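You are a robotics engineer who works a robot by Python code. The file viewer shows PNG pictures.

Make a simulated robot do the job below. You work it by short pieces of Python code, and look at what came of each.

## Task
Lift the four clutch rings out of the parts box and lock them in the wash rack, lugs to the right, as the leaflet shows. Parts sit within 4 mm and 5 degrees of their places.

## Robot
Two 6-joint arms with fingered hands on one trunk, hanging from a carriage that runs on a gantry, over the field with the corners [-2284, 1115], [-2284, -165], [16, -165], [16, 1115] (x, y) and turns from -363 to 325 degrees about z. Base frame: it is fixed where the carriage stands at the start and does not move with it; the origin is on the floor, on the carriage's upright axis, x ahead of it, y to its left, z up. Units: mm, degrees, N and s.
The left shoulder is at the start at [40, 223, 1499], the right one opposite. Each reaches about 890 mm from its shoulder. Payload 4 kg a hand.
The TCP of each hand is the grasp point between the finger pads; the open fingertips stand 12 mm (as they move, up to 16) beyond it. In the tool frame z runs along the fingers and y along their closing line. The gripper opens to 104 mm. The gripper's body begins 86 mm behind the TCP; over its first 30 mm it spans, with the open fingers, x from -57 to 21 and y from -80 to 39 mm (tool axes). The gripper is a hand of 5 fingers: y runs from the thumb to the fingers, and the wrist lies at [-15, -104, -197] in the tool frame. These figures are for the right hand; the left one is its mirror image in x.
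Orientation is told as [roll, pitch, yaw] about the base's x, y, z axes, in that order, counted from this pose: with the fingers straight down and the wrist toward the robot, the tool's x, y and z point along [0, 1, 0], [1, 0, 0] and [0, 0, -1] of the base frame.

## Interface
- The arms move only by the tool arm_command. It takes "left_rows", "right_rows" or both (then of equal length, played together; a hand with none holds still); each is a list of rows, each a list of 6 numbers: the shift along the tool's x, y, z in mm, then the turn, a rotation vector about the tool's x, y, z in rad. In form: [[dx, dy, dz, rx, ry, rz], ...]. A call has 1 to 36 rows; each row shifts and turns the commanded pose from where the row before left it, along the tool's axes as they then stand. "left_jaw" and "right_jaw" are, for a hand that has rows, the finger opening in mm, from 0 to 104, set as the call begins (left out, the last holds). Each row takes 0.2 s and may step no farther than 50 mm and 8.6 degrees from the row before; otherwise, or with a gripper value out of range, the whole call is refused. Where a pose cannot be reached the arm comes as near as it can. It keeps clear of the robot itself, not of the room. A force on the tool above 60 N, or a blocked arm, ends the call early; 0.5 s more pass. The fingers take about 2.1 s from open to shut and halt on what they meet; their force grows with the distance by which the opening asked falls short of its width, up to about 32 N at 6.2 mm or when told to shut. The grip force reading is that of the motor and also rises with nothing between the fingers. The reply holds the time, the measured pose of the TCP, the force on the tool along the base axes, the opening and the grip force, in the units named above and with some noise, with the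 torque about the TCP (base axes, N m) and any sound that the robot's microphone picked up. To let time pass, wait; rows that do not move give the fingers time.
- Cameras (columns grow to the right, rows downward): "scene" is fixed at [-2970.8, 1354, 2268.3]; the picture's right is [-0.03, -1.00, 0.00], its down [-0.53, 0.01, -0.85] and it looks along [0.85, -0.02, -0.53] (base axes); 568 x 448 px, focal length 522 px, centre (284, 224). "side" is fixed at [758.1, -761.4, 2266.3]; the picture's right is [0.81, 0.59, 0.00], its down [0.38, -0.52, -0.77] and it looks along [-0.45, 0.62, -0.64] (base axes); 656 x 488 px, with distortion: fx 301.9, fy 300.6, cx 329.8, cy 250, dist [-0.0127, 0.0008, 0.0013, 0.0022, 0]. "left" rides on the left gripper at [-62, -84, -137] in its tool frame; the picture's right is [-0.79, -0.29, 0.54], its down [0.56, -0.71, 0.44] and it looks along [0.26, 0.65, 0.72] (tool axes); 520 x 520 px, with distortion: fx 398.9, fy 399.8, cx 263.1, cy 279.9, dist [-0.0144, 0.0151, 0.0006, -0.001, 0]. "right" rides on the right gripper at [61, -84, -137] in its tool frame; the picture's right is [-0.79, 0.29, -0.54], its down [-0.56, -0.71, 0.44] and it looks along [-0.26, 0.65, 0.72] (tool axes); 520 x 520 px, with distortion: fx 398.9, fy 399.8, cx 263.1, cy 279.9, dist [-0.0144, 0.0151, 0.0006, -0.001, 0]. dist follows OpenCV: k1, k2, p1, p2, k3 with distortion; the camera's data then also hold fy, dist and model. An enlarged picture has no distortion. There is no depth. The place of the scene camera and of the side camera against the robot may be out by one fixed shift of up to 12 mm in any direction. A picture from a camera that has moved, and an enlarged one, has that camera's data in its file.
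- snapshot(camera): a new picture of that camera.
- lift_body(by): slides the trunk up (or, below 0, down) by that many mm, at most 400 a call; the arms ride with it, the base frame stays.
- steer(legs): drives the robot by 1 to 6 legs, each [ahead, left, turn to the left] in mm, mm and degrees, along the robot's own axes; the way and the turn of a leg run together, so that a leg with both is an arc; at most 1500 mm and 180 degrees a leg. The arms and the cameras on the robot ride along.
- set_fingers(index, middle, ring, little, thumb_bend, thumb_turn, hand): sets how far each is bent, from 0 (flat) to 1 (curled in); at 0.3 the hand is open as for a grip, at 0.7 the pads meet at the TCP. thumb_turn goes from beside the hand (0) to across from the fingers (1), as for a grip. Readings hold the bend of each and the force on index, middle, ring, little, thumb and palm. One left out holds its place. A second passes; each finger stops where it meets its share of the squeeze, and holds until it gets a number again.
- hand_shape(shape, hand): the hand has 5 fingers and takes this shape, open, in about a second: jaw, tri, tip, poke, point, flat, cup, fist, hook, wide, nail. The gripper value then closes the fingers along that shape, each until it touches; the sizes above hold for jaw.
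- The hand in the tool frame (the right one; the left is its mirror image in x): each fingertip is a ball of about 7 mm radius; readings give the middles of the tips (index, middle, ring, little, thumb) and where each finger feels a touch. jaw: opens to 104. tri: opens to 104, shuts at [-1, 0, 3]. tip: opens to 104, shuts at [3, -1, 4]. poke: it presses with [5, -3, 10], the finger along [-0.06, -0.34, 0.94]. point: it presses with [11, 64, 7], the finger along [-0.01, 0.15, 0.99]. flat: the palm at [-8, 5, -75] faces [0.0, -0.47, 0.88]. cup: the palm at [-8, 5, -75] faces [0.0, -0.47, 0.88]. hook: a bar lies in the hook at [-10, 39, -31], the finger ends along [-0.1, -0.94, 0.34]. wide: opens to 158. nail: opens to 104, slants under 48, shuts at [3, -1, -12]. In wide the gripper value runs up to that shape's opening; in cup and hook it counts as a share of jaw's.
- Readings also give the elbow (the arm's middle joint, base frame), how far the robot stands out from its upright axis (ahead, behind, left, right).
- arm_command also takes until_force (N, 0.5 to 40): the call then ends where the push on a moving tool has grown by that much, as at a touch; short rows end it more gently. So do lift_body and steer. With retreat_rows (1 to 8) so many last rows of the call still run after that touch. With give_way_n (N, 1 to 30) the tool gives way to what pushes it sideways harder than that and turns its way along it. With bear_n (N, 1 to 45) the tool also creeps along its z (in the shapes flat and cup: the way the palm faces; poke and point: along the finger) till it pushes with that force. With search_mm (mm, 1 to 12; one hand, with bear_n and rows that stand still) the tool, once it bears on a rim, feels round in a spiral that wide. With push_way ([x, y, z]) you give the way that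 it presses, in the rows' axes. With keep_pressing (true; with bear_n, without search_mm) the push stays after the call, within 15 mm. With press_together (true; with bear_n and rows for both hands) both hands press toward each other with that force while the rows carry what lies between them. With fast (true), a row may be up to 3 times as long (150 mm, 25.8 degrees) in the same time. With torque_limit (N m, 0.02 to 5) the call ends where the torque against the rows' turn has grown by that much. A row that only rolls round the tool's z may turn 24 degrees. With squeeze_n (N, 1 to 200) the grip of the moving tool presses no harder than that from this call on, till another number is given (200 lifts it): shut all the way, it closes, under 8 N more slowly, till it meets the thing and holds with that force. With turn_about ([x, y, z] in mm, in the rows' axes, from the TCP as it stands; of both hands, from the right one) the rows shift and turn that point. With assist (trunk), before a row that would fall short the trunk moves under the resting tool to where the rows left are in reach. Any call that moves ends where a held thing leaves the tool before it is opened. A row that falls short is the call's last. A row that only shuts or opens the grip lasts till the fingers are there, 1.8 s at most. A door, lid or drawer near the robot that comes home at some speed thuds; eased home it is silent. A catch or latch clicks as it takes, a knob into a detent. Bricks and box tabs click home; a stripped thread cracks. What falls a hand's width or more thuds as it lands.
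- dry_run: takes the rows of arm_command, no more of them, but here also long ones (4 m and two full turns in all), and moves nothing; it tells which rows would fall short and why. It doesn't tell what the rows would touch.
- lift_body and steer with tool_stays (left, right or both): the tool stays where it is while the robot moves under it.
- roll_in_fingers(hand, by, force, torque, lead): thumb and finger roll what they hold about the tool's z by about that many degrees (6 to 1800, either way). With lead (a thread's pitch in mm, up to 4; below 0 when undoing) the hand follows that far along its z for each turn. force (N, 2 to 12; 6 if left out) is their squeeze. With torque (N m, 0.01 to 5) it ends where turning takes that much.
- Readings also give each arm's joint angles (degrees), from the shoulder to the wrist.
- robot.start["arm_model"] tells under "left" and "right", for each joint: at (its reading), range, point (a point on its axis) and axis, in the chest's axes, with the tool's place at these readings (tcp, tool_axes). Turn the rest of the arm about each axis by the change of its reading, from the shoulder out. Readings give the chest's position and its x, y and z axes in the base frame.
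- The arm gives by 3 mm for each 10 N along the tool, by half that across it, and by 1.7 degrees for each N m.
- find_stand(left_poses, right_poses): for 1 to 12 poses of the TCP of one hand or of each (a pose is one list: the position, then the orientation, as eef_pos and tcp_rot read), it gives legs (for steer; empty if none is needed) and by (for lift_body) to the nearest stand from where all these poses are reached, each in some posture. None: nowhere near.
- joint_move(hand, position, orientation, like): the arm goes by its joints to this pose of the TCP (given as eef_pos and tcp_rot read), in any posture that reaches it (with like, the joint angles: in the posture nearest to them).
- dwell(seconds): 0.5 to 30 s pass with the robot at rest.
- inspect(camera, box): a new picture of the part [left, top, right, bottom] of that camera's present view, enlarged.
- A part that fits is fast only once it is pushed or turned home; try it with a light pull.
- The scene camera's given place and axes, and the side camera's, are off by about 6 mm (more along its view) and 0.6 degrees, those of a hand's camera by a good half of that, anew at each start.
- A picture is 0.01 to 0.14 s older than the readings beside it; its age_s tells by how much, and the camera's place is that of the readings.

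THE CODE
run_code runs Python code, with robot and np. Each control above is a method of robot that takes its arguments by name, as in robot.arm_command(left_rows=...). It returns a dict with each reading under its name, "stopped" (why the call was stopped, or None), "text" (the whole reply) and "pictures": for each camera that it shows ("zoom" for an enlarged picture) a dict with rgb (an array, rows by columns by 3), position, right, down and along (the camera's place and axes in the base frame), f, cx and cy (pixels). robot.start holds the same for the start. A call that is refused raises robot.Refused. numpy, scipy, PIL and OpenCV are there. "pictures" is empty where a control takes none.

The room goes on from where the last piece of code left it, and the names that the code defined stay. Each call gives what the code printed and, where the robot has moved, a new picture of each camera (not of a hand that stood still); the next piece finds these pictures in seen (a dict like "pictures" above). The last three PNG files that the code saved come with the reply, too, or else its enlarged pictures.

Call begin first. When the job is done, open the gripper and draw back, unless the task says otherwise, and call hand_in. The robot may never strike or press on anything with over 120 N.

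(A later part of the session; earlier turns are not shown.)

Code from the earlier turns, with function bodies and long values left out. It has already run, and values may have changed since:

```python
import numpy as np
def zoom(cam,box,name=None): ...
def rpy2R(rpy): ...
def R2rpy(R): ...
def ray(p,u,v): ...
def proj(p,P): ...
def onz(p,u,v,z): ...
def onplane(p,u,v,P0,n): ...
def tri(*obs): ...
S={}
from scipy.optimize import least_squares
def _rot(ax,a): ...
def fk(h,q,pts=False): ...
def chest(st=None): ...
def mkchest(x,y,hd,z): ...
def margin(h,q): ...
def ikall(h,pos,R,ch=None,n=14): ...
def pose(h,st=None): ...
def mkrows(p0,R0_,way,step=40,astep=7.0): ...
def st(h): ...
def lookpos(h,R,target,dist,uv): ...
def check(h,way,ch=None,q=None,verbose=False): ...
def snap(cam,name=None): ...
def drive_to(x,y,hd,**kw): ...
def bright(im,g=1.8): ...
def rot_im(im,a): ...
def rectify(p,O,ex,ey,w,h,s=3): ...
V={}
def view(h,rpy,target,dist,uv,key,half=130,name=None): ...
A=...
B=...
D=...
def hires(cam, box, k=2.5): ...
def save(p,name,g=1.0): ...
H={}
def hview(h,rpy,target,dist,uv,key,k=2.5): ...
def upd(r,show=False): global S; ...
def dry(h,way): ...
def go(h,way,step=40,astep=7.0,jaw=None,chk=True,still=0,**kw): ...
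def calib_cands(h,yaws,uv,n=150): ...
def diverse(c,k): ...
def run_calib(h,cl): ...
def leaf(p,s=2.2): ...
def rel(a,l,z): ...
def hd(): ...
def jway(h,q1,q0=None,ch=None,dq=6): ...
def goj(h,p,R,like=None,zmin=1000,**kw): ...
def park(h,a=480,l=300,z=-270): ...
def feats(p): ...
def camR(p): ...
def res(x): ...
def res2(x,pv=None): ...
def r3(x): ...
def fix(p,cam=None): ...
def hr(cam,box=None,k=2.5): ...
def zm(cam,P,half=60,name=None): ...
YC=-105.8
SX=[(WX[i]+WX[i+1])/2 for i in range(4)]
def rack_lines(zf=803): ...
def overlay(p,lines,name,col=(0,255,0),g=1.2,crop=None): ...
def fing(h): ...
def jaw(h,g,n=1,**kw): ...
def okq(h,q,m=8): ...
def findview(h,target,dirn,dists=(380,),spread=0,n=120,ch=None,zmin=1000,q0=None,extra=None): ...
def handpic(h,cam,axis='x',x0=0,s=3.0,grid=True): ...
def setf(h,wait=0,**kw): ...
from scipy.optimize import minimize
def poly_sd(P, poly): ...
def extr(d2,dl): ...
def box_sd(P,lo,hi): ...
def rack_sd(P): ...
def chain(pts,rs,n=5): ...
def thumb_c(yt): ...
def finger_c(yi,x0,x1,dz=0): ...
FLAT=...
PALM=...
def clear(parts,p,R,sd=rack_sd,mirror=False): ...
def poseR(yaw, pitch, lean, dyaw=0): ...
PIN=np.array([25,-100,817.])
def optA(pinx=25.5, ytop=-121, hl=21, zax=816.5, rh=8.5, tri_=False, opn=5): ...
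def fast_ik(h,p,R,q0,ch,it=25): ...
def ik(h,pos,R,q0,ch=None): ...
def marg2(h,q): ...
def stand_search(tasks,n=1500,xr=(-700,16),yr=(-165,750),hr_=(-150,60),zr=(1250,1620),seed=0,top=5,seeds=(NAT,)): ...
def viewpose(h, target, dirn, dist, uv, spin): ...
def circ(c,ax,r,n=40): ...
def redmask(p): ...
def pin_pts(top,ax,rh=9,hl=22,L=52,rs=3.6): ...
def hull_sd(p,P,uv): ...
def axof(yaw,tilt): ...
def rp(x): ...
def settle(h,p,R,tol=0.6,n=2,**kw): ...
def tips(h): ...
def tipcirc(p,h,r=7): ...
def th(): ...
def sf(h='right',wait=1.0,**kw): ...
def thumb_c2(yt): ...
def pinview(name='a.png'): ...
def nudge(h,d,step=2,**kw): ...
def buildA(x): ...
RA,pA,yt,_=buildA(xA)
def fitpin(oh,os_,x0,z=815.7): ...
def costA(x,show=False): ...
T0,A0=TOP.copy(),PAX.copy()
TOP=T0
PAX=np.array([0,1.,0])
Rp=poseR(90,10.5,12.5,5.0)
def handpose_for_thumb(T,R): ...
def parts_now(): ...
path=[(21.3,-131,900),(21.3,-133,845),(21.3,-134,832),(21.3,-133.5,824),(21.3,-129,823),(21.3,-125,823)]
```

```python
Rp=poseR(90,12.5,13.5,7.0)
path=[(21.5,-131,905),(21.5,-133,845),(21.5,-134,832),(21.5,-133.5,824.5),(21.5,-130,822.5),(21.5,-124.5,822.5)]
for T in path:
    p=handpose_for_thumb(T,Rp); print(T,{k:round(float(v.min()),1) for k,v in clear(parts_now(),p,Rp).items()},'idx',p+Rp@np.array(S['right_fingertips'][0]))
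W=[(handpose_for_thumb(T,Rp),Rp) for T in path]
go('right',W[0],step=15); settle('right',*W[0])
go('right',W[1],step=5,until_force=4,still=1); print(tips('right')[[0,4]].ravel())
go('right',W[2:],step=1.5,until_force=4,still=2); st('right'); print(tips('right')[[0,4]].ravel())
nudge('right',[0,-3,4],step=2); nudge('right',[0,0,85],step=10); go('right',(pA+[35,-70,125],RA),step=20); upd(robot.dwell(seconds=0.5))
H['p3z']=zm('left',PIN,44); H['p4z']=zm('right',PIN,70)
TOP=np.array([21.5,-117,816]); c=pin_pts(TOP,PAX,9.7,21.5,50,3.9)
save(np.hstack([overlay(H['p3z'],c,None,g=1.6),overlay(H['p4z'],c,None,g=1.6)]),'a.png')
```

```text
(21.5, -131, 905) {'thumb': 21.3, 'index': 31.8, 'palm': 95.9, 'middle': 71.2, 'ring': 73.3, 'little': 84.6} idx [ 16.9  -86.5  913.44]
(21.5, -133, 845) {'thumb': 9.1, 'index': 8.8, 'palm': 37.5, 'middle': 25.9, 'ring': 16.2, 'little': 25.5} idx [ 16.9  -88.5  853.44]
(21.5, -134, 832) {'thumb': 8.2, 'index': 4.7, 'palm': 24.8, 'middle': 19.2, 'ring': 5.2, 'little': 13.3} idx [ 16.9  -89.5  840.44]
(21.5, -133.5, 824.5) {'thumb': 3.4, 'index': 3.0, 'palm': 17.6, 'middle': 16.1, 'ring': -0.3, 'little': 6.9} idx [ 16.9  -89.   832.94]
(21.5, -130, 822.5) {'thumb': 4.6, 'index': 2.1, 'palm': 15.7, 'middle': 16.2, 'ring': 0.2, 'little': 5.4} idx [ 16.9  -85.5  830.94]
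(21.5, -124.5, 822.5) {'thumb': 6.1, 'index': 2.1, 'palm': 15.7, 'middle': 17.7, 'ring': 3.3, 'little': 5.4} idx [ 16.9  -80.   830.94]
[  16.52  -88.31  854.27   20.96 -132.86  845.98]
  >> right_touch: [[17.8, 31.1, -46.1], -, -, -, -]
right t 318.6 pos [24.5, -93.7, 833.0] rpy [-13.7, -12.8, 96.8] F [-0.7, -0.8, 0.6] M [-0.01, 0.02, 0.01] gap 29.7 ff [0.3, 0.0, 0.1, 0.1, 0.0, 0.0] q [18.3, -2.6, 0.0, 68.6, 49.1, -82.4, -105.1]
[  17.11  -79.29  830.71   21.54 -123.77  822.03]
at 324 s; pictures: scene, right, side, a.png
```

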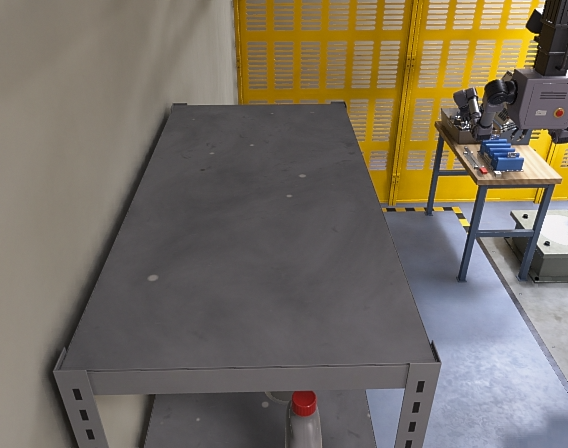

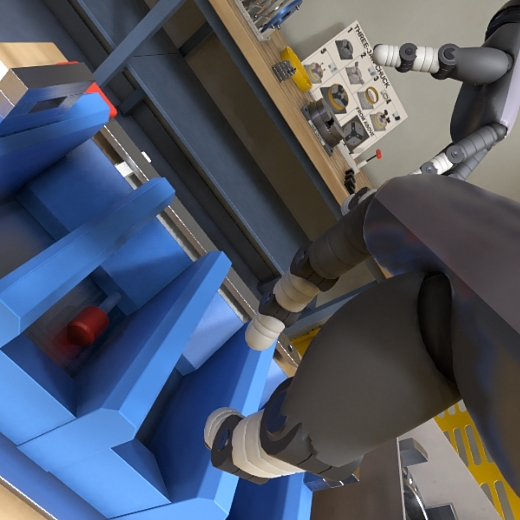

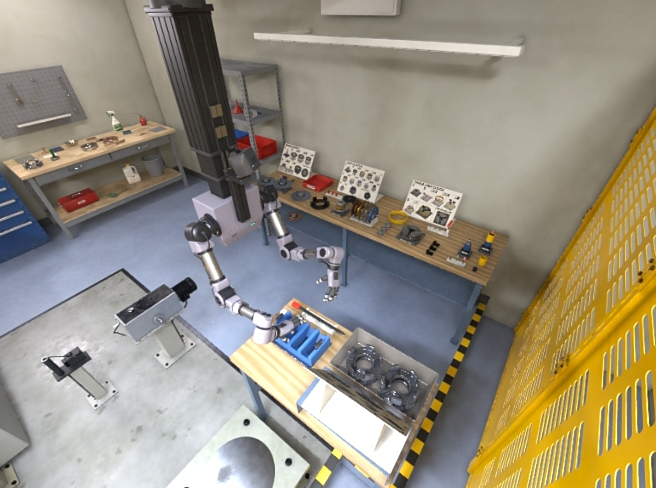

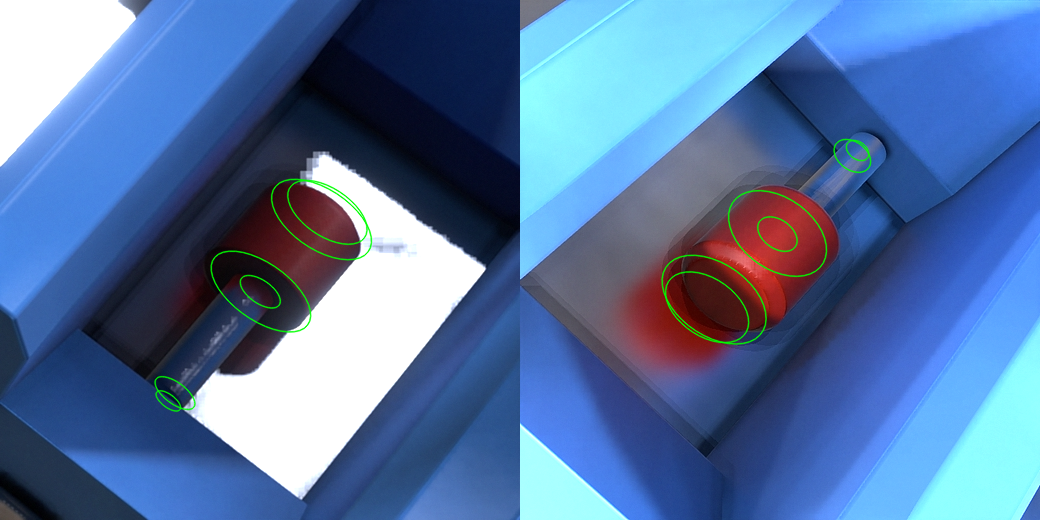

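```python
TOP=np.array([22.3,-115.5,816.0])
def costA(x,show=False):
    R,p,yt,v=buildA(x); parts=dict(thumb=thumb_c2(yt-1),index=finger_c(x[3]+4,7,12),palm=PALM,**FLAT)
    c=clear(parts,p,R); c['index']=c['index']-2.8; c['thumb']=c['thumb']-2; m={k:round(float(a.min()),1) for k,a in c.items()}
    u=v[[0,2]]/np.linalg.norm(v[[0,2]]); tv=np.array([x[5],x[4]])
    if show: print(np.round(x,1),'p',p,'yt',round(yt,1),'I-axis',v,m)
    c['index']=c['index']-1.5
    allc=np.concatenate(list(c.values()))
    return np.log(np.exp(-allc/1.0).sum())+(np.linalg.norm(v)-10.9)**2*3+0.15*np.sum((tv-u*5.5)**2)+max(0,7.5-x[3])**2*3
x0=[12,14,8,8,4,-2]; s_=minimize(costA,x0,method='Nelder-Mead',options=dict(maxfev=1200,initial_simplex=np.vstack([x0,np.array(x0)+np.eye(6)*3]))); costA(s_.x,True)
xA=s_.x; RA,pA,yt,_=buildA(xA)
PINC=np.array([np.r_[RA.T@(TOP+PAX*a-pA),r] for a,r in [(8,9.7),(15,9.7),(25,4),(35,4),(47,4)]])
EXIT=[(-2,-2,30),(-3,-35,62),(-3,-80,78),(-3,-125,70),(-3,-165,40),(-3,-185,8)]
for d in EXIT:
    print(d,{k:round(float(v.min()),1) for k,v in clear(dict(pin=PINC,**parts_now()),pA+d,RA).items()})
print(check('right',[(pA+d,RA) for d in EXIT]))
```

```text
[11.7 15.1  3.2  7.4  4.3  1.3] p [ 27.82 -95.52 830.64] yt -28.4 I-axis [ 0.03  0.   11.08] {'thumb': 1.2, 'index': 2.0, 'palm': 12.8, 'middle': 9.9, 'ring': -1.2, 'little': 9.1}
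(-2, -2, 30) {'pin': 8.8, 'thumb': 9.6, 'index': 12.3, 'palm': 41.4, 'middle': 26.5, 'ring': 22.2, 'little': 31.9}
(-3, -35, 62) {'pin': 9.8, 'thumb': 11.1, 'index': 17.2, 'palm': 73.1, 'middle': 42.6, 'ring': 48.0, 'little': 62.6}
(-3, -80, 78) {'pin': 15.7, 'thumb': 25.1, 'index': 25.7, 'palm': 89.1, 'middle': 57.6, 'ring': 64.0, 'little': 78.4}
(-3, -125, 70) {'pin': 18.7, 'thumb': 60.6, 'index': 27.7, 'palm': 88.4, 'middle': 50.1, 'ring': 56.0, 'little': 70.5}
(-3, -165, 40) {'pin': 43.7, 'thumb': 96.9, 'index': 50.8, 'palm': 85.0, 'middle': 23.4, 'ring': 26.0, 'little': 41.8}
(-3, -185, 8) {'pin': 53.6, 'thumb': 106.0, 'index': 65.1, 'palm': 86.0, 'middle': 5.3, 'ring': -4.4, 'little': 26.1}
(np.float64(0.1), np.float64(19.8), array([  20.32,   18.27,    0.  ,   62.26,   68.26,  -83.78, -112.04]))
at 324 s; pictures: none, as the robot has not moved
```

```python
EXIT=[(-2,-2,22),(-3,-25,60),(-3,-70,76),(-3,-118,72),(-3,-160,52),(-3,-195,24),(-3,-208,4),(-3,-210,-3)]
print([round(min(float(v.min()) for v in clear(dict(pin=PINC,**parts_now()),pA+d,RA).values()),1) for d in EXIT])
sf(index=0.66,thumb_bend=0.555,wait=0.5)
go('right',[(pA+[0,-2.5,100],RA)],step=20); go('right',[(pA+[0,-2.5,78],RA)],step=10); settle('right',pA+[0,-2.5,78],RA)
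go('right',(pA+[0,-2.5,14],RA),step=5,until_force=4,still=2); st('right'); print(tips('right')[[0,4]].ravel())
e=pA+[0,-2.5,14]-pose('right')[0]; nudge('right',e*[1,1,0],still=2); print(tips('right')[[0,4]].ravel())
nudge('right',[0,0,pA[2]+3.5-pose('right')[0][2]],step=1.5,until_force=4,still=2); st('right'); th(); print(tips('right')[[0,4]].ravel())
print(dry('right',[(pA+d,RA) for d in EXIT]))
```

```text
[8.8, 9.8, 14.7, 18.3, 33.6, 13.4, 13.4, 12.3]
{'index': 0.66, 'thumb_bend': 0.555}
   bend [0.66, 0.0, 0.0, 0.0, 0.42, 0.96] idx [6.9, 12.0, 3.3] thumb [6.9, -28.1, 2.7] ff [0.0, 0.0, 0.0, 0.0, 0.0, 0.0] grip 0.0
   bend [0.66, 0.0, 0.0, 0.0, 0.41, 0.96] idx [6.9, 12.0, 3.3] thumb [6.9, -28.1, 2.7] ff [0.0, 0.0, 0.0, 0.0, 0.0, 0.0] grip 0.1
right t 332.9 pos [27.1, -98.0, 844.6] rpy [-14.8, -11.8, 93.4] F [0.3, -0.2, -0.5] M [-0.01, -0.03, -0.03] gap 25.5 ff [0.0, 0.0, 0.0, 0.1, 0.1, 0.0] q [15.8, -2.8, 0.0, 74.5, 47.4, -81.2, -101.2]
[  20.53  -85.61  842.21   22.71 -124.92  834.57]
[  21.83  -85.41  842.01   24.01 -124.72  834.37]
right t 335.6 pos [28.3, -97.7, 835.0] rpy [-14.9, -11.7, 93.5] F [-0.3, -0.1, 0.8] M [0.03, 0.02, 0.02] gap 25.5 ff [0.0, 0.0, 0.3, 0.0, 0.0, 0.0] q [16.5, -2.8, 0.0, 71.5, 47.7, -79.6, -102.8]
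   bend [0.66, 0.0, 0.0, 0.0, 0.41, 0.96] idx [6.9, 12.0, 3.3] thumb [6.9, -28.1, 2.7] ff [0.0, 0.0, 0.3, 0.0, 0.0, 0.0] grip 0.3
[  21.71  -85.32  832.57   23.96 -124.64  825.01]
None
at 336 s; pictures: scene, right, side
```

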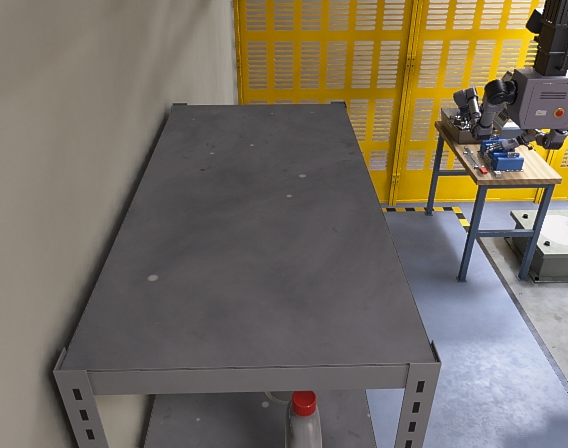

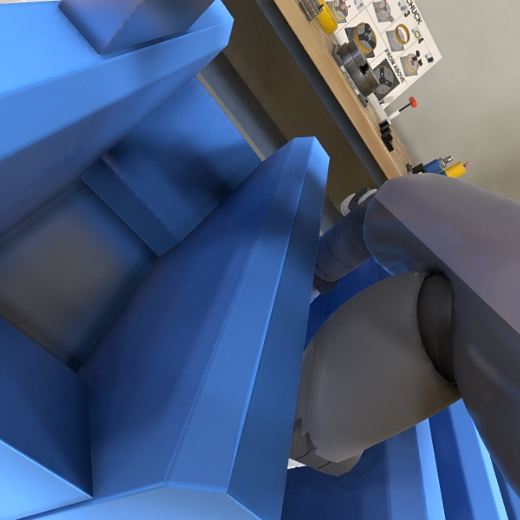

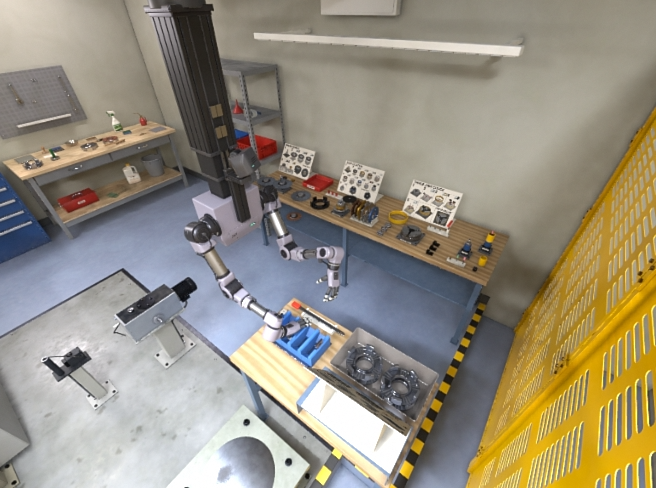

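```python
p,R=pose('right'); c0=tips('right')[[0,4]].mean(0); Rz=_rot([0,0,1],2.5)
go('right',(c0+Rz@(p-c0)+[-0.8,1.2,0],Rz@R),astep=1.2,step=1.5,chk=False,still=2); print(S['right_finger forces'],S['right_contact_force'],tips('right')[[0,4]].ravel())
for k in range(5):
    nudge('right',[0,0,-1.3],step=1.3,still=2); T=tips('right'); print(S['right_finger forces'],S['right_contact_force'],T[[0,4]].ravel())
    if T[0,2]<828.0 or max(S['right_finger forces'])>7: break
```

```text
[0.0, 0.1, 0.0, 0.0, 0.0, 0.0] [0.8, -0.3, 0.3] [  20.29  -84.31  830.81   24.19 -123.49  823.17]
[0.0, 0.1, 0.2, 0.0, 0.1, 0.0] [-0.2, 0.3, 0.4] [  20.09  -84.71  830.01   23.99 -123.89  822.37]
[0.0, 0.0, 0.3, 0.0, 0.0, 0.0] [0.7, 0.0, -0.2] [  19.69  -83.71  829.91   23.59 -122.89  822.27]
  >> right_touch: [-, -, [-36.9, 79.6, -34.2], -, -]
[0.0, 0.0, 1.7, 0.0, 0.1, 0.0] [-0.2, 0.6, 1.8] [  20.08  -84.61  827.72   24.04 -123.77  820.02]
at 339 s; pictures: scene, right, side
```

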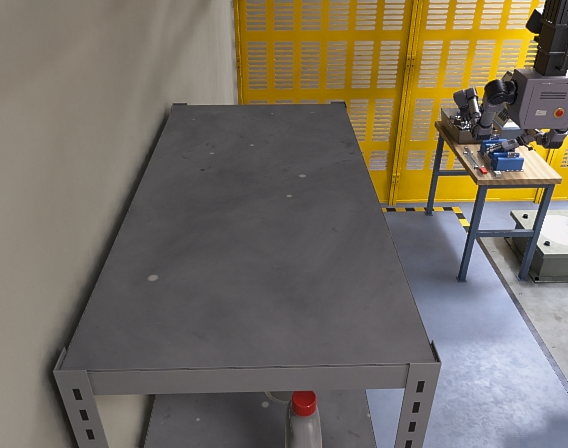

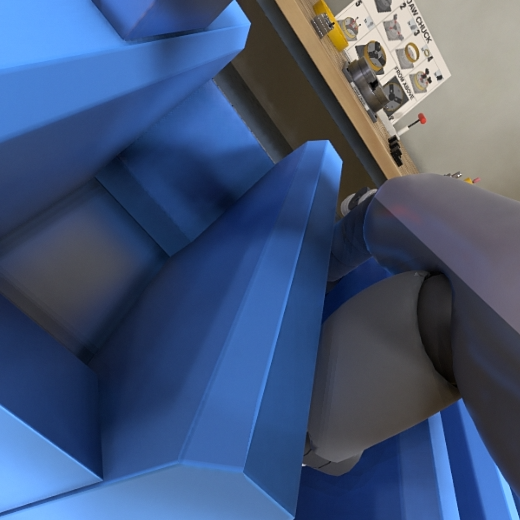

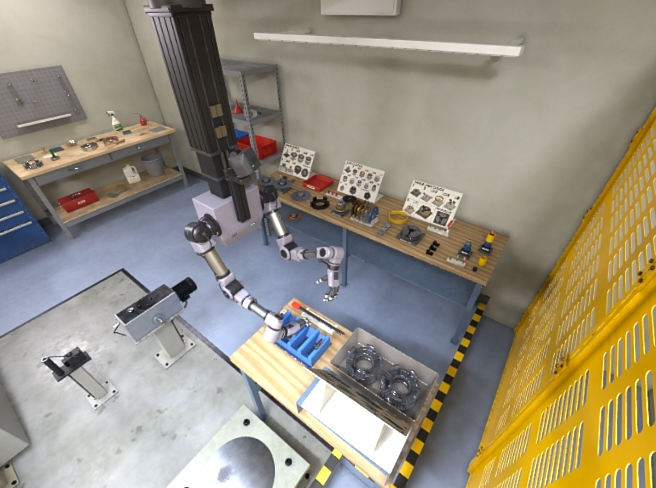

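```python
p0,R0g=pose('right')
rows=mkrows(p0,R0g,[(p0+d,R0g) for d in EXIT],step=49.9); print(len(rows))
ok=False
for i_ in (0.68,0.692,0.70,0.707,0.714):
    sf(index=i_,wait=0); print(tips('right')[[0,4]].ravel(),S['right_contact_force'])
    ff=S['right_finger forces']
    if min(ff[0],ff[4])>1.3: ok=True; break
if ok:
    upd(robot.arm_command(right_rows=rows)); st('right'); th()
```

```text
8
  >> right_touch: [-, -, [-36.3, 79.5, -34.0], -, -]
{'index': 0.68}
   bend [0.68, 0.0, 0.0, 0.0, 0.42, 0.96] idx [5.7, 10.3, 4.2] thumb [6.9, -28.1, 2.7] ff [0.1, 0.0, 0.3, 0.0, 0.0, 0.1] grip 0.1
[  21.43  -86.21  826.51   23.79 -123.99  819.77] [1.1, 0.6, 1.0]
{'index': 0.692}
   bend [0.69, 0.0, 0.0, 0.0, 0.42, 0.96] idx [6.3, 8.0, 3.7] thumb [6.9, -28.1, 2.7] ff [0.2, 0.0, 0.1, 0.0, 0.0, 0.1] grip 0.2
[  20.96  -88.29  826.75   23.84 -123.69  820.16] [-0.1, 0.5, -0.3]
  >> right_touch: [-, -, [-36.0, 80.2, -33.3], -, [7.5, -18.9, 4.2]]
{'index': 0.7}
   bend [0.68, 0.0, 0.0, 0.0, 0.47, 0.96] idx [6.4, 8.8, 4.9] thumb [6.8, -25.8, 1.8] ff [0.1, 0.1, 0.4, 0.0, 0.4, 0.0] grip 0.3
[  21.17  -87.54  825.66   23.54 -121.94  821.42] [-0.7, -0.5, 0.6]
  >> right_touch: [[6.5, 0.9, 4.3], -, [-35.9, 79.0, -32.9], -, [7.2, -20.3, 3.4]]
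{'index': 0.707}
   bend [0.7, 0.0, 0.0, 0.0, 0.46, 0.96] idx [5.9, 7.0, 3.8] thumb [6.8, -25.8, 1.8] ff [1.6, 0.1, 2.3, 0.1, 1.5, 0.0] grip 2.6
[  21.57  -88.91  826.99   23.59 -121.3   821.78] [-1.0, 1.3, 2.3]
  >> right_touch: [[7.3, 1.3, 4.0], -, -, -, [5.4, -19.6, 2.9]]
right t 346.3 pos [24.9, -306.2, 826.2] rpy [-14.8, -11.7, 95.9] F [-0.3, -0.5, 0.1] M [-0.02, -0.01, -0.05] gap 17.3 ff [2.2, 0.0, 0.1, 0.0, 2.1, 0.0] q [26.1, 19.7, 0.0, 50.0, 68.8, -85.7, -120.7]
   bend [0.71, 0.0, 0.0, 0.0, 0.48, 0.96] idx [4.9, 5.5, 3.4] thumb [5.7, -26.5, 1.0] ff [2.2, 0.0, 0.1, 0.0, 2.1, 0.0] grip 2.3
at 346 s; pictures: scene, right, side
```

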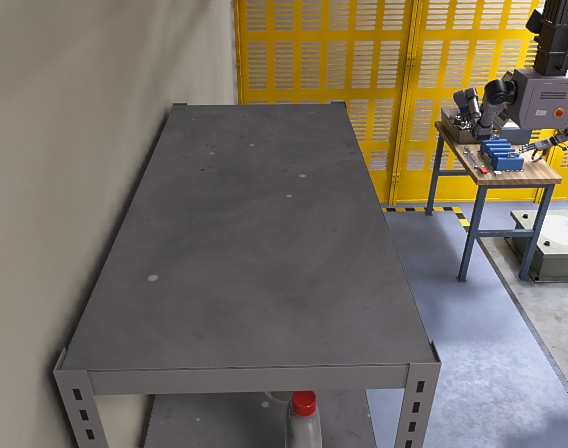

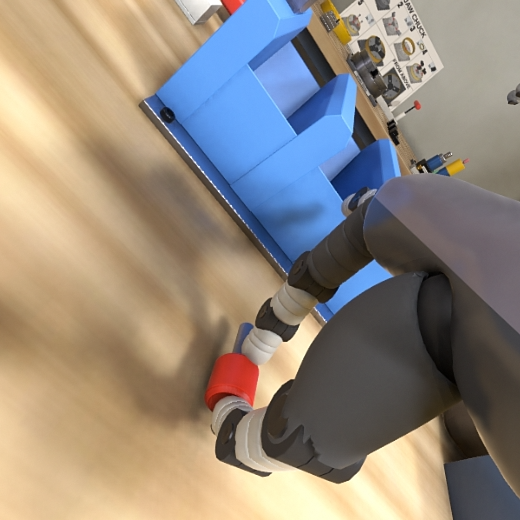

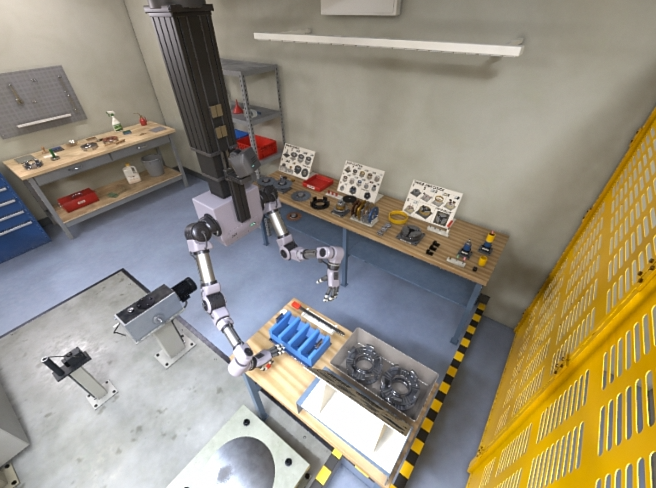

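```python
nudge('right',[0,0,-6],step=1.0,until_force=1.5); st('right'); print(tips('right')[[0,4]].ravel())
sf(index=0.64,wait=0.3)
nudge('right',[0,-3,0],step=1.5); nudge('right',[0,0,25],step=5); nudge('right',[25,-25,75],step=20); upd(robot.dwell(seconds=1))
H['p5']=zm('right',[21,-310,810],90,'a.png')
```

```text
STOPPED stopped in row 6 (right hand): the force on the tool changed by as much as was asked; the commanded pose now lies on the row's line, as far along as the tool got
  >> right_touch: [[7.7, 2.0, 4.5], -, -, -, [6.3, -20.3, 3.0]]
  >> stopped in row 6 (right hand): the force on the tool changed by as much as was asked; the commanded pose now lies on the row's line, as far along as the tool got
right t 347.9 pos [24.3, -306.4, 824.9] rpy [-14.8, -11.7, 95.9] F [-1.0, 0.2, -0.4] M [0.01, 0.0, -0.01] gap 17.3 ff [2.6, 0.0, 0.0, 0.1, 2.2, 0.0] q [26.5, 19.5, 0.0, 48.8, 68.6, -85.4, -121.5]
[  19.8  -300.52  821.57   20.86 -331.28  816.97]
{'index': 0.64}
   bend [0.64, 0.0, 0.0, 0.0, 0.49, 0.96] idx [7.2, 15.2, 3.9] thumb [7.3, -26.0, 1.2] ff [0.1, 0.0, 0.0, 0.0, 0.1, 0.0] grip 0.1
Traceback (most recent call last):
  File "code74", line 3, in <module>
    sf(index=0.64,wait=0.3)
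    ~~^^^^^^^^^^^^^^^^^^^^^
  File "code55", line 5, in sf
    if wait: upd(robot.dwell(seconds=wait)); th()
                 ~~~~~~~~~~~^^^^^^^^^^^^^^
Refused: 0.3 is not a number from 0.5 to 30
at 349 s; pictures: scene, right, side
```

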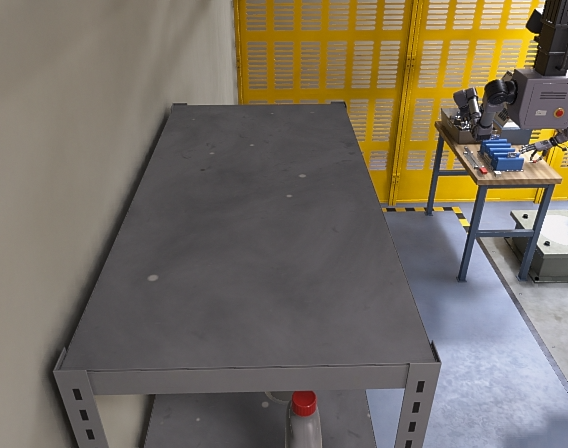

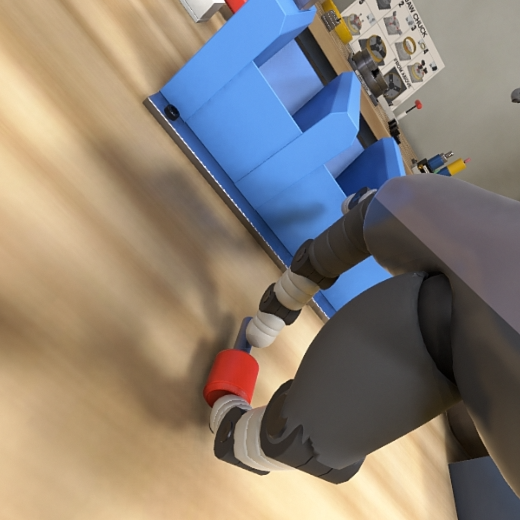

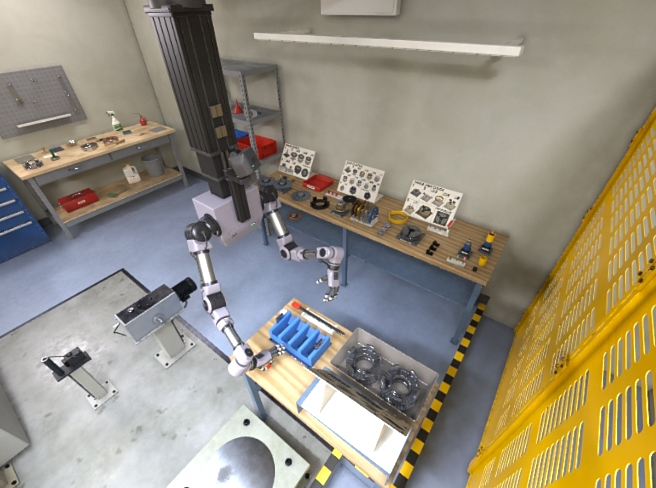

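```python
nudge('right',[0,-3,0],step=1.5); nudge('right',[0,0,25],step=5); nudge('right',[25,-25,75],step=20); upd(robot.dwell(seconds=1.5))
H['p5']=zm('right',[21,-310,810],70); H['p6']=zm('side',[21,-310,810],40)
save(np.hstack([H['p5']['rgb'][:489],H['p6']['rgb']]),'a.png')
```

```text
at 354 s; pictures: scene, right, side, a.png
```

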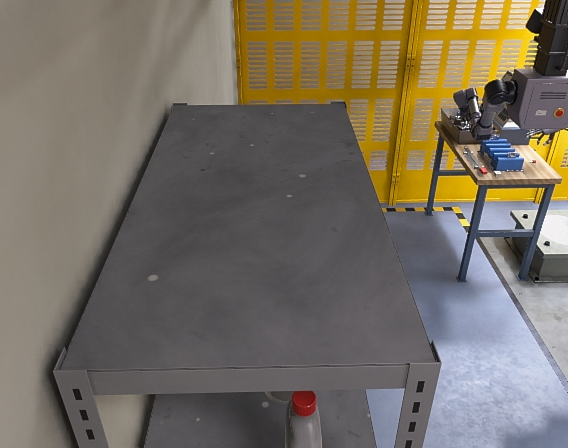

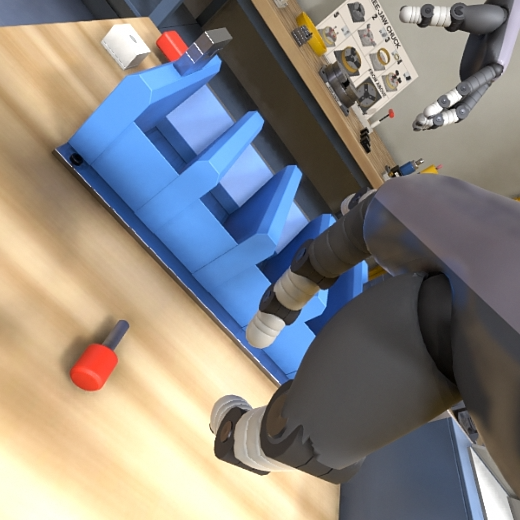

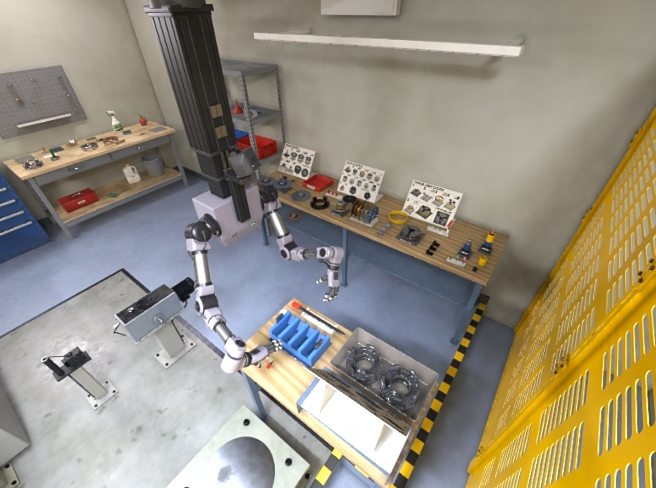

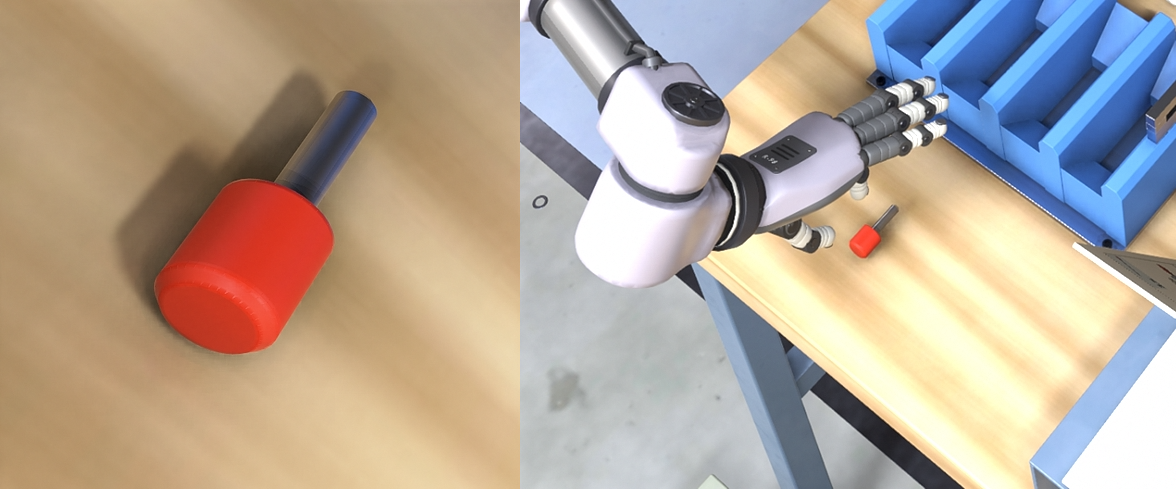

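```python
PINB=tri((H['p5'],245,268),(H['p6'],344,240)); print(PINB,onz(H['p5'],245,268,810))
nudge('right',[0,0,110],step=30)
upd(robot.hand_shape(shape='jaw',hand='right'))
park('right',z=-280); park('left',z=-280)
upd(robot.lift_body(by=40))
drive_to(-470,450,-1); drive_to(-470,450,-60); drive_to(0,440,-60); st('left'); st('right')
```

```text
(array([  23.3, -298.9,  794.2]), [3.2, 3.2]) [  19.86 -312.74  810.  ]
base [-467.8, 451.2, -0.4] [-470.0, 447.6, 1453.4]
base [-469.1, 447.4, -60.2] [-470.0, 447.7, 1453.4]
base [-4.1, 440.9, -59.9] [-4.6, 439.6, 1452.9]
left t 373.0 pos [499.0, 177.8, 1173.7] rpy [-0.2, -20.0, -59.9] F [-1.0, 0.3, -0.6] M [-0.03, -0.02, 0.0] gap 103.7 ff [0.1, 0.0, 0.1, 0.1, 0.0, 0.0] q [0.4, 13.8, 0.0, 135.6, 8.0, -78.3, 10.0]
right t 373.0 pos [-20.3, -128.6, 1175.1] rpy [-0.1, -20.0, -59.6] F [-0.3, 0.5, 0.1] M [-0.02, 0.01, 0.02] gap 98.6 ff [0.1, 0.0, 0.0, 0.0, 0.1, 0.1] q [1.0, 12.3, 0.0, 135.5, 7.0, -78.8, 8.9]
at 373 s; pictures: scene, right, left, side
```

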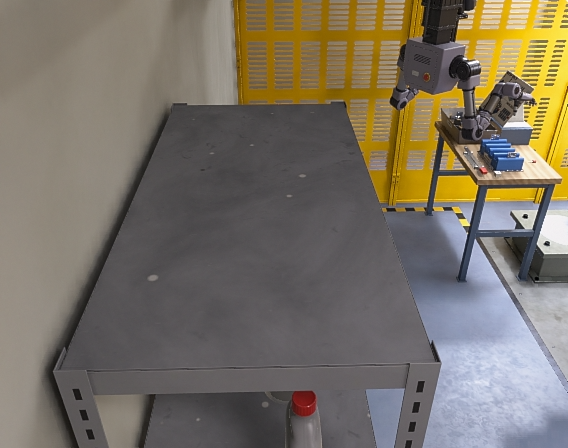

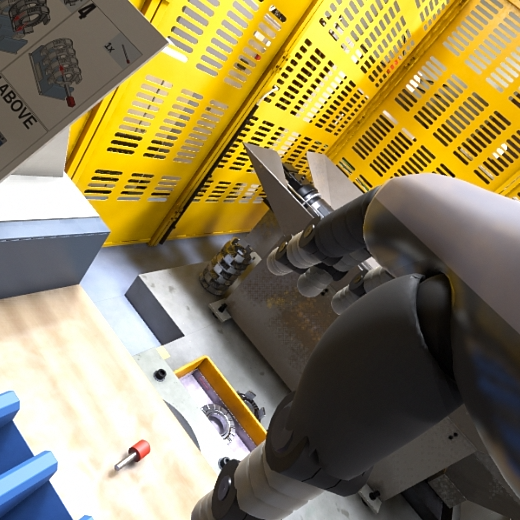

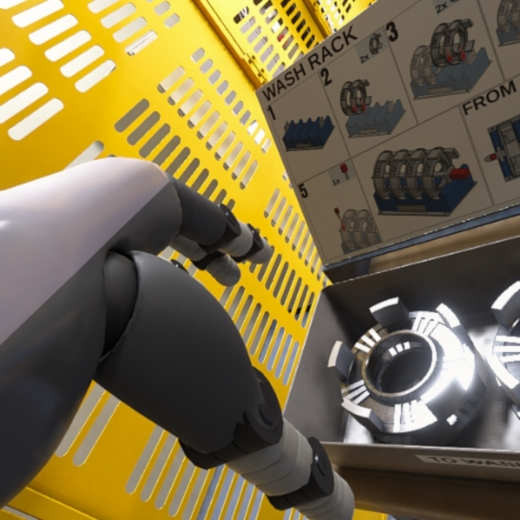

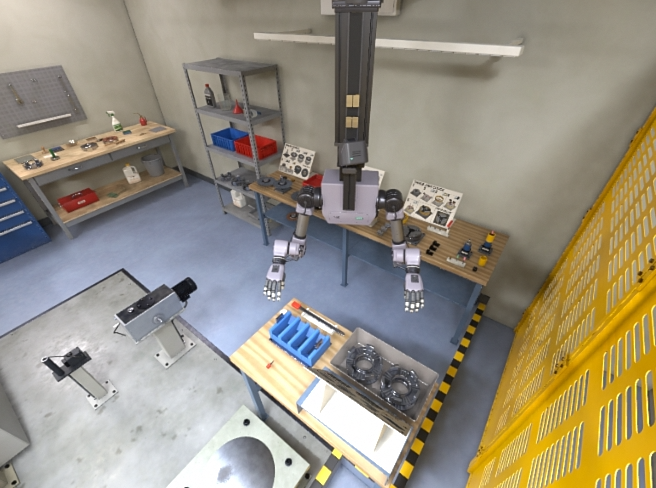

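```python
def lview(key,target,dirn,dist,uv,spin,box=None,h='left'):
    vp=viewpose(h,target,dirn,dist,uv,spin); goj(h,*vp,zmin=985); upd(robot.dwell(seconds=0.5)); H[key]=hr(h,box); return H[key]
lview('b1',[425,-25,880],[0,0.3,1],440,(395,330),-60,[240,180,520,480])
lview('b2',[610,-30,880],[-0.1,0.3,1],440,(395,330),-60,[240,180,520,480])
save(np.hstack([H['b1']['rgb'],H['b2']['rgb']]),'a.png',1.3)
lview('b3',[425,-25,880],[0.45,0.5,1],440,(395,300),-100,[240,150,520,450])
lview('b4',[610,-30,880],[-0.5,0.55,1],440,(395,270),-40,[240,120,520,420])
save(np.hstack([H['b3']['rgb'],H['b4']['rgb']]),'b.png',1.3)
```

```text
at 383 s; pictures: scene, left, side, a.png, b.png
```

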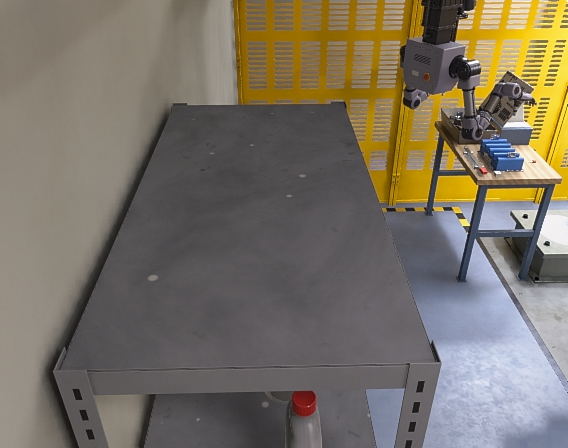

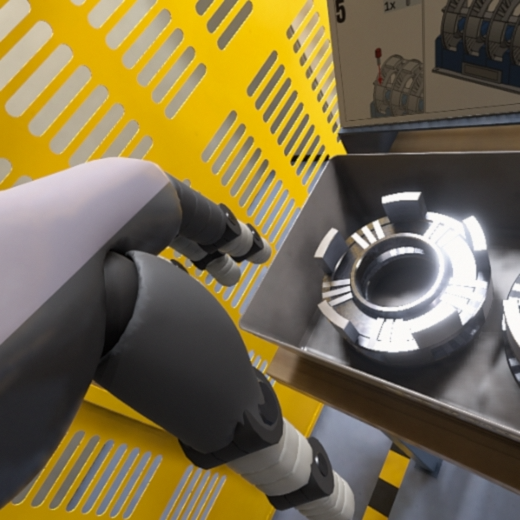

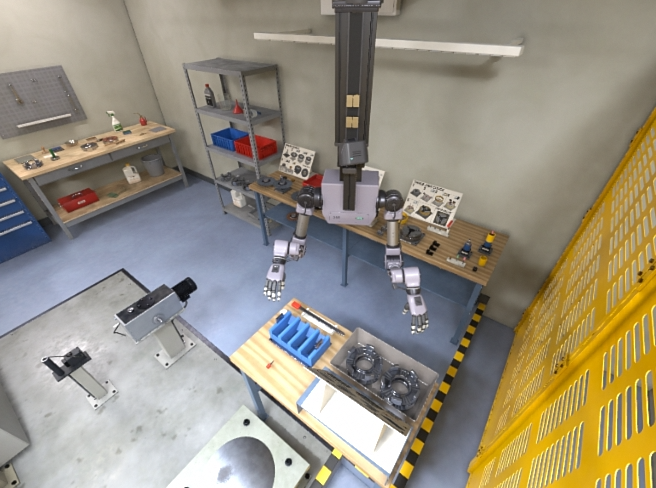

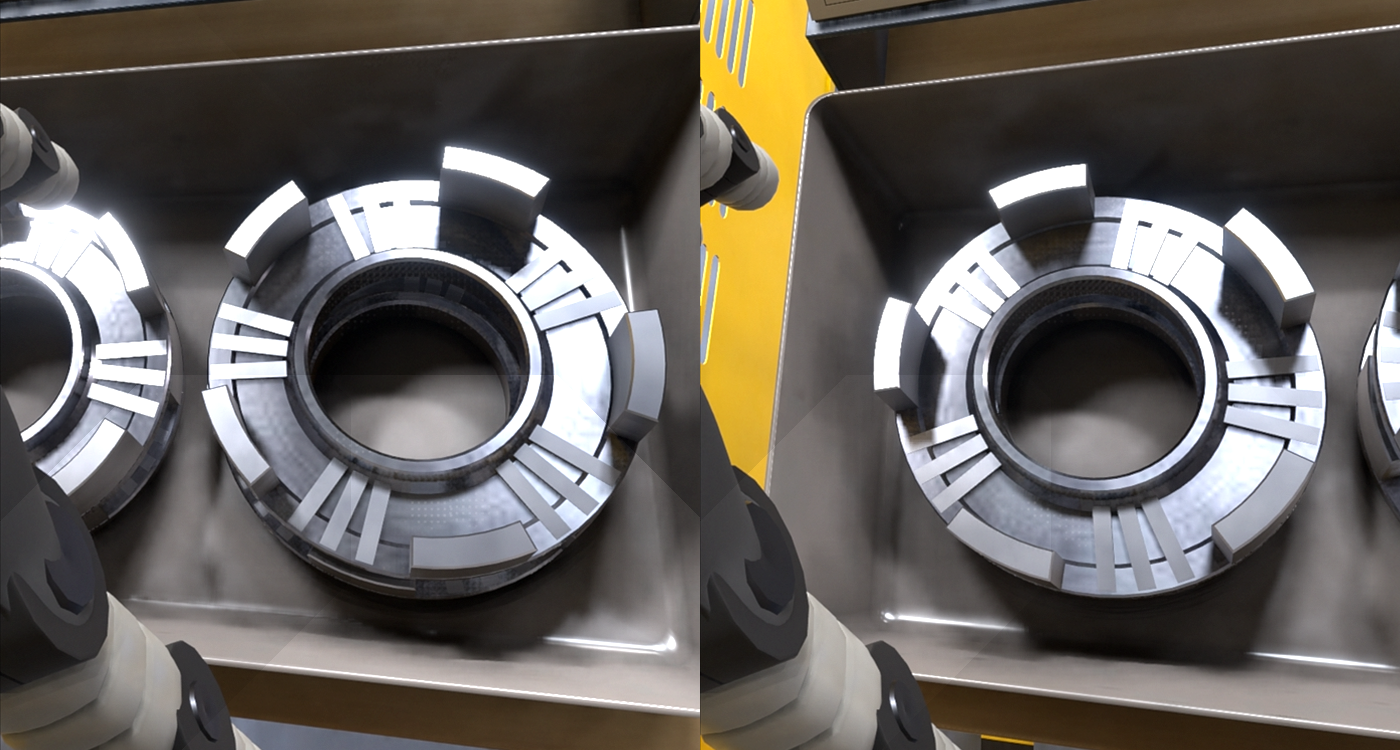

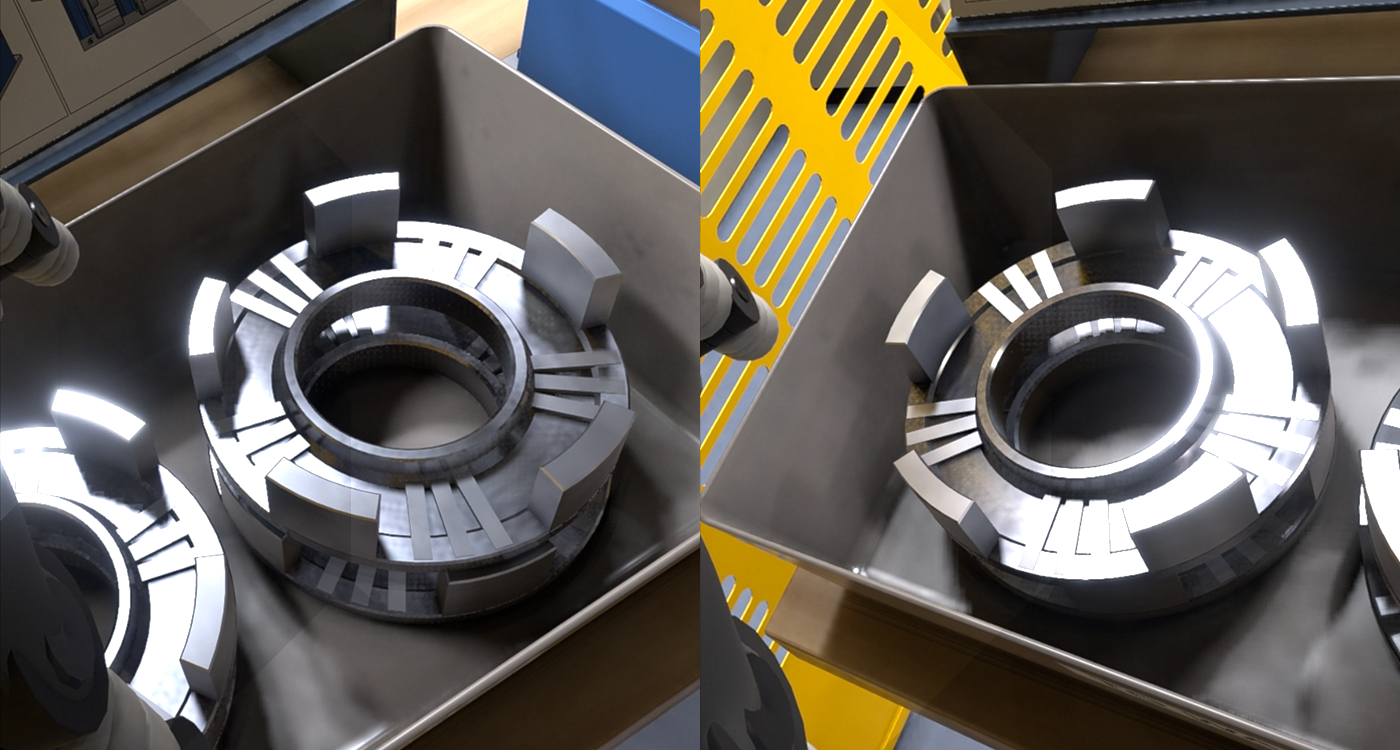

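```python
P1=[(447,147),(444,165),(550,178),(536,195),(659,310),(628,312),(657,420),(628,412),(414,537),(412,571),(521,523),(532,555),(203,394),(219,387),(268,467),(250,486),(292,180),(303,196),(225,248),(244,257)]
P3=[(305,192),(316,206),(399,172),(398,188),(549,208),(532,221),(623,272),(595,280),(539,468),(562,490),(603,402),(633,411),(265,474),(283,458),(379,494),(376,518),(207,277),(226,281),(190,356),(214,352)]
X=np.array([tri((H['b1'],*a),(H['b3'],*b))[0] for a,b in zip(P1,P3)]); cN=X.mean(0); print(cN,X[:,2].std())
r=np.linalg.norm((X-cN)[:,:2],axis=1); print(np.sort(r)); an=np.degrees(np.arctan2(X[:,1]-cN[1],X[:,0]-cN[0])); print(an.reshape(5,4).mean(1),an)
X2=np.array([tri((V['r2az'],*a),(V['r2cz'],*b),(V['r2dz'],*d))[0] for a,b,d in zip(A,B,D)]); cF=X2.mean(0); print(cF,np.sort(np.linalg.norm((X2-cF)[:,:2],axis=1)))
def circfit(obs,c,x0):
    def f(x): 
        o=[]
        for p,uv in obs:
            for u,v in uv: P=onz(p,u,v,x[1]); o.append(np.linalg.norm(P[:2]-c[:2])-x[0])
        return o
    s_=least_squares(f,x0); return s_.x,np.std(s_.fun)
print('hub inner top',circfit([(H['b1'],[(309,360),(420,260),(530,370),(420,460)]),(H['b3'],[(296,365),(405,280),(517,365),(410,451)])],cN,[40,870]))
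print('hub outer top',circfit([(H['b1'],[(297,360),(420,249),(542,370),(420,473)]),(H['b3'],[(284,365),(405,270),(529,365),(410,463)])],cN,[45,870]))
print('plate outer top',circfit([(H['b1'],[(208,365),(400,180),(600,280),(360,566)]),(H['b3'],[(440,222),(627,380),(450,562),(205,420)])],cN,[87,862]))
print('lower plate bottom',circfit([(H['b3'],[(440,625),(300,585),(560,580)])],cN,[87,805]))
print('box',tri((H['b2'],112,102),(H['b4'],230,92)))
for k,uvs in [('b1',[(100,72),(650,30),(250,665),(690,710)]),('b2',[(100,200),(70,450),(300,75),(400,690)]),('b3',[(430,27),(690,180),(690,540),(100,205)]),('b4',[(130,240),(10,500),(600,80),(400,665)])]:
    for z_ in (910,920): print(k,z_,[onz(H[k],u,v,z_)[:2].round(1).tolist() for u,v in uvs])
```

```text
[415.66 -29.74 892.1 ] 1.925999740394587
[77.28 77.88 78.1  78.25 78.62 78.84 78.89 79.9  80.4  80.55 87.88 88.27 88.35 88.46 88.94 88.97 88.97 89.15 89.52 89.54]
[-114.19   -5.83  101.69   30.33  -41.84] [-100.21 -100.5  -128.16 -127.88 -171.55 -171.21  159.48  159.96   88.12   87.54  116.59  114.49   15.99   16.99   43.97   44.37  -56.01  -55.5
  -28.1   -27.77]
[612.4  -28.02 892.58] [76.77 77.72 77.81 78.08 78.09 78.19 78.41 78.42 78.57 78.92 87.2  87.73 88.25 88.28 88.34 88.42 88.45 88.52 88.66 88.76]
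hub inner top (array([ 44.47, 867.69]), np.float64(0.7429859229463828))
hub outer top (array([ 49.6 , 867.92]), np.float64(0.6453882873760862))
plate outer top (array([ 88.26, 858.47]), np.float64(1.379458953680971))
lower plate bottom (array([ 95.64, 815.52]), np.float64(1.6017477979323074))
box (array([ 737. , -154.5,  910.2]), [0.1, 0.1])
b1 910 [[554.0, -155.9], [321.9, -156.3], [475.2, 99.3], [337.8, 98.6]]
b1 920 [[550.8, -149.2], [324.6, -149.6], [474.0, 99.5], [340.1, 98.7]]
b2 910 [[737.9, -101.4], [739.3, 16.7], [646.3, -157.4], [606.8, 95.6]]
b2 920 [[733.6, -96.3], [735.0, 18.8], [644.3, -150.9], [605.9, 95.6]]
b3 910 [[298.8, -153.2], [292.1, -9.8], [410.5, 98.0], [486.0, -157.2]]
b3 920 [[307.6, -143.8], [301.1, -4.7], [416.0, 99.8], [489.2, -147.7]]
b4 910 [[747.2, -56.5], [732.6, 88.6], [561.9, -157.9], [548.6, 96.6]]
b4 920 [[737.6, -49.5], [723.4, 91.2], [558.0, -147.8], [545.2, 98.9]]
at 383 s; pictures: none, as the robot has not moved
```

```python
HR=44.5
def ring_lines(o,Rr,n=40):
    L=[circ([0,0,z],[0,0,1],r,n) for r,z in [(88.2,0),(88.2,10.7),(44.2,20),(49.5,20),(44.2,0)]]
    for k in range(5):
        a=np.radians(72*k+np.linspace(-14,14,6)); e=np.c_[np.cos(a),np.sin(a),0*a]; up=np.array([0,0,HR])
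        L.append(np.vstack([e*88.2+up,e[::-1]*78.3+up,e[:1]*88.2+up]))
        for i in (0,-1):
            for r in (88.2,78.3): L.append(np.array([e[i]*r+[0,0,10.7],e[i]*r+up]))
    return [np.array(l)@Rr.T+o for l in L]
TILT=9
RG=rpy2R([0,-TILT,180]); PG=np.array([66,0,13.8])-RG@np.array([1.0,0,0])
def grasp_of(o,Rr): return np.array(o)+Rr@PG,Rr@RG
def ringR(psi,tilt=0): return _rot([0,0,1],psi)@_rot([0,1,0],-tilt)
RRACK=ringR(0,90); ZC=905.6
def slot_o(i): return np.array([SX[i]+HR/2,YC,ZC])
oN=np.array([415.7,-29.7,847.8]); psiN=30.2
p,R=grasp_of(oN,ringR(psiN)); print(p,R2rpy(R)); print(grasp_of(slot_o(0),RRACK))
def pickposes(o,psi):
    p,R=grasp_of(o,ringR(psi))
    return [(p+[0,0,130],R),(p,R),(p+[0,0,120],ringR(psi,30)@RG),(p+[0,0,200],ringR(psi,60)@RG),(p+[0,0,250],ringR(psi,90)@RG)]
SEEDL=([10,20,0,90,-50,-70,80],)
rs=stand_search([('left',pickposes(oN,psiN))],n=700,xr=(-300,16),yr=(200,700),hr_=(-130,0),top=3,seeds=SEEDL)
for m,s_,qs in rs[:2]: print(round(m,1),s_,*qs[0],sep='\n   ')
p,R=grasp_of(slot_o(0),RRACK); p4,_=grasp_of(slot_o(3),RRACK)
rs=stand_search([('left',[(p+[0,0,150],R),(p,R),(p+[-70,0,0],R)])],n=700,xr=(-800,16),yr=(100,700),hr_=(-130,0),top=3,seeds=([10,20,0,90,30,-70,80],))
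for m,s_,qs in rs[:2]: print(round(m,1),s_,*qs[0],sep='\n   ')
```

```text
[472.24   4.36 861.6 ] [   0.    -9.  -149.8]
(array([ 161.75, -104.8 ,  971.6 ]), array([[-0.  , -0.16,  0.99],
       [-1.  ,  0.  ,  0.  ],
       [-0.  , -0.99, -0.16]]))
-1.4
   [  16.    501.46  -73.31 1324.66]
   [  43.94   19.47    0.     69.34   62.29 -102.42  -68.26]
   [ 45.63  15.98   0.    43.23  57.07 -88.6  -88.68]
   [  48.43    4.69    0.     65.88   20.15 -110.3   -72.19]
   [  57.87   -7.38    0.     53.13  -18.89 -114.9   -77.51]
   [  64.13  -13.38    0.     30.45  -48.2  -110.98  -75.05]
-10.1
   [ -11.64  366.52  -56.77 1303.43]
   [  41.89   10.45    0.     80.35   61.55 -115.    -68.4 ]
33.4
   [-485.49  203.56 -100.83 1591.91]
   [-32.64  48.43   0.    96.4    3.08 -80.24 -59.07]
   [-10.78  27.61   0.    54.89 -18.72 -55.98 -64.15]
   [-12.92  21.42   0.    64.19 -24.17 -64.23 -63.04]
32.9
   [-665.22  324.71  -97.85 1334.23]
   [ -1.48  75.36   0.    75.6   31.94 -82.12 -90.9 ]
   [ 11.89  52.7    0.    54.17   7.85 -68.43 -97.51]
   [  1.56  52.5    0.    73.43   8.72 -80.19 -87.92]
at 383 s; pictures: none, as the robot has not moved
```

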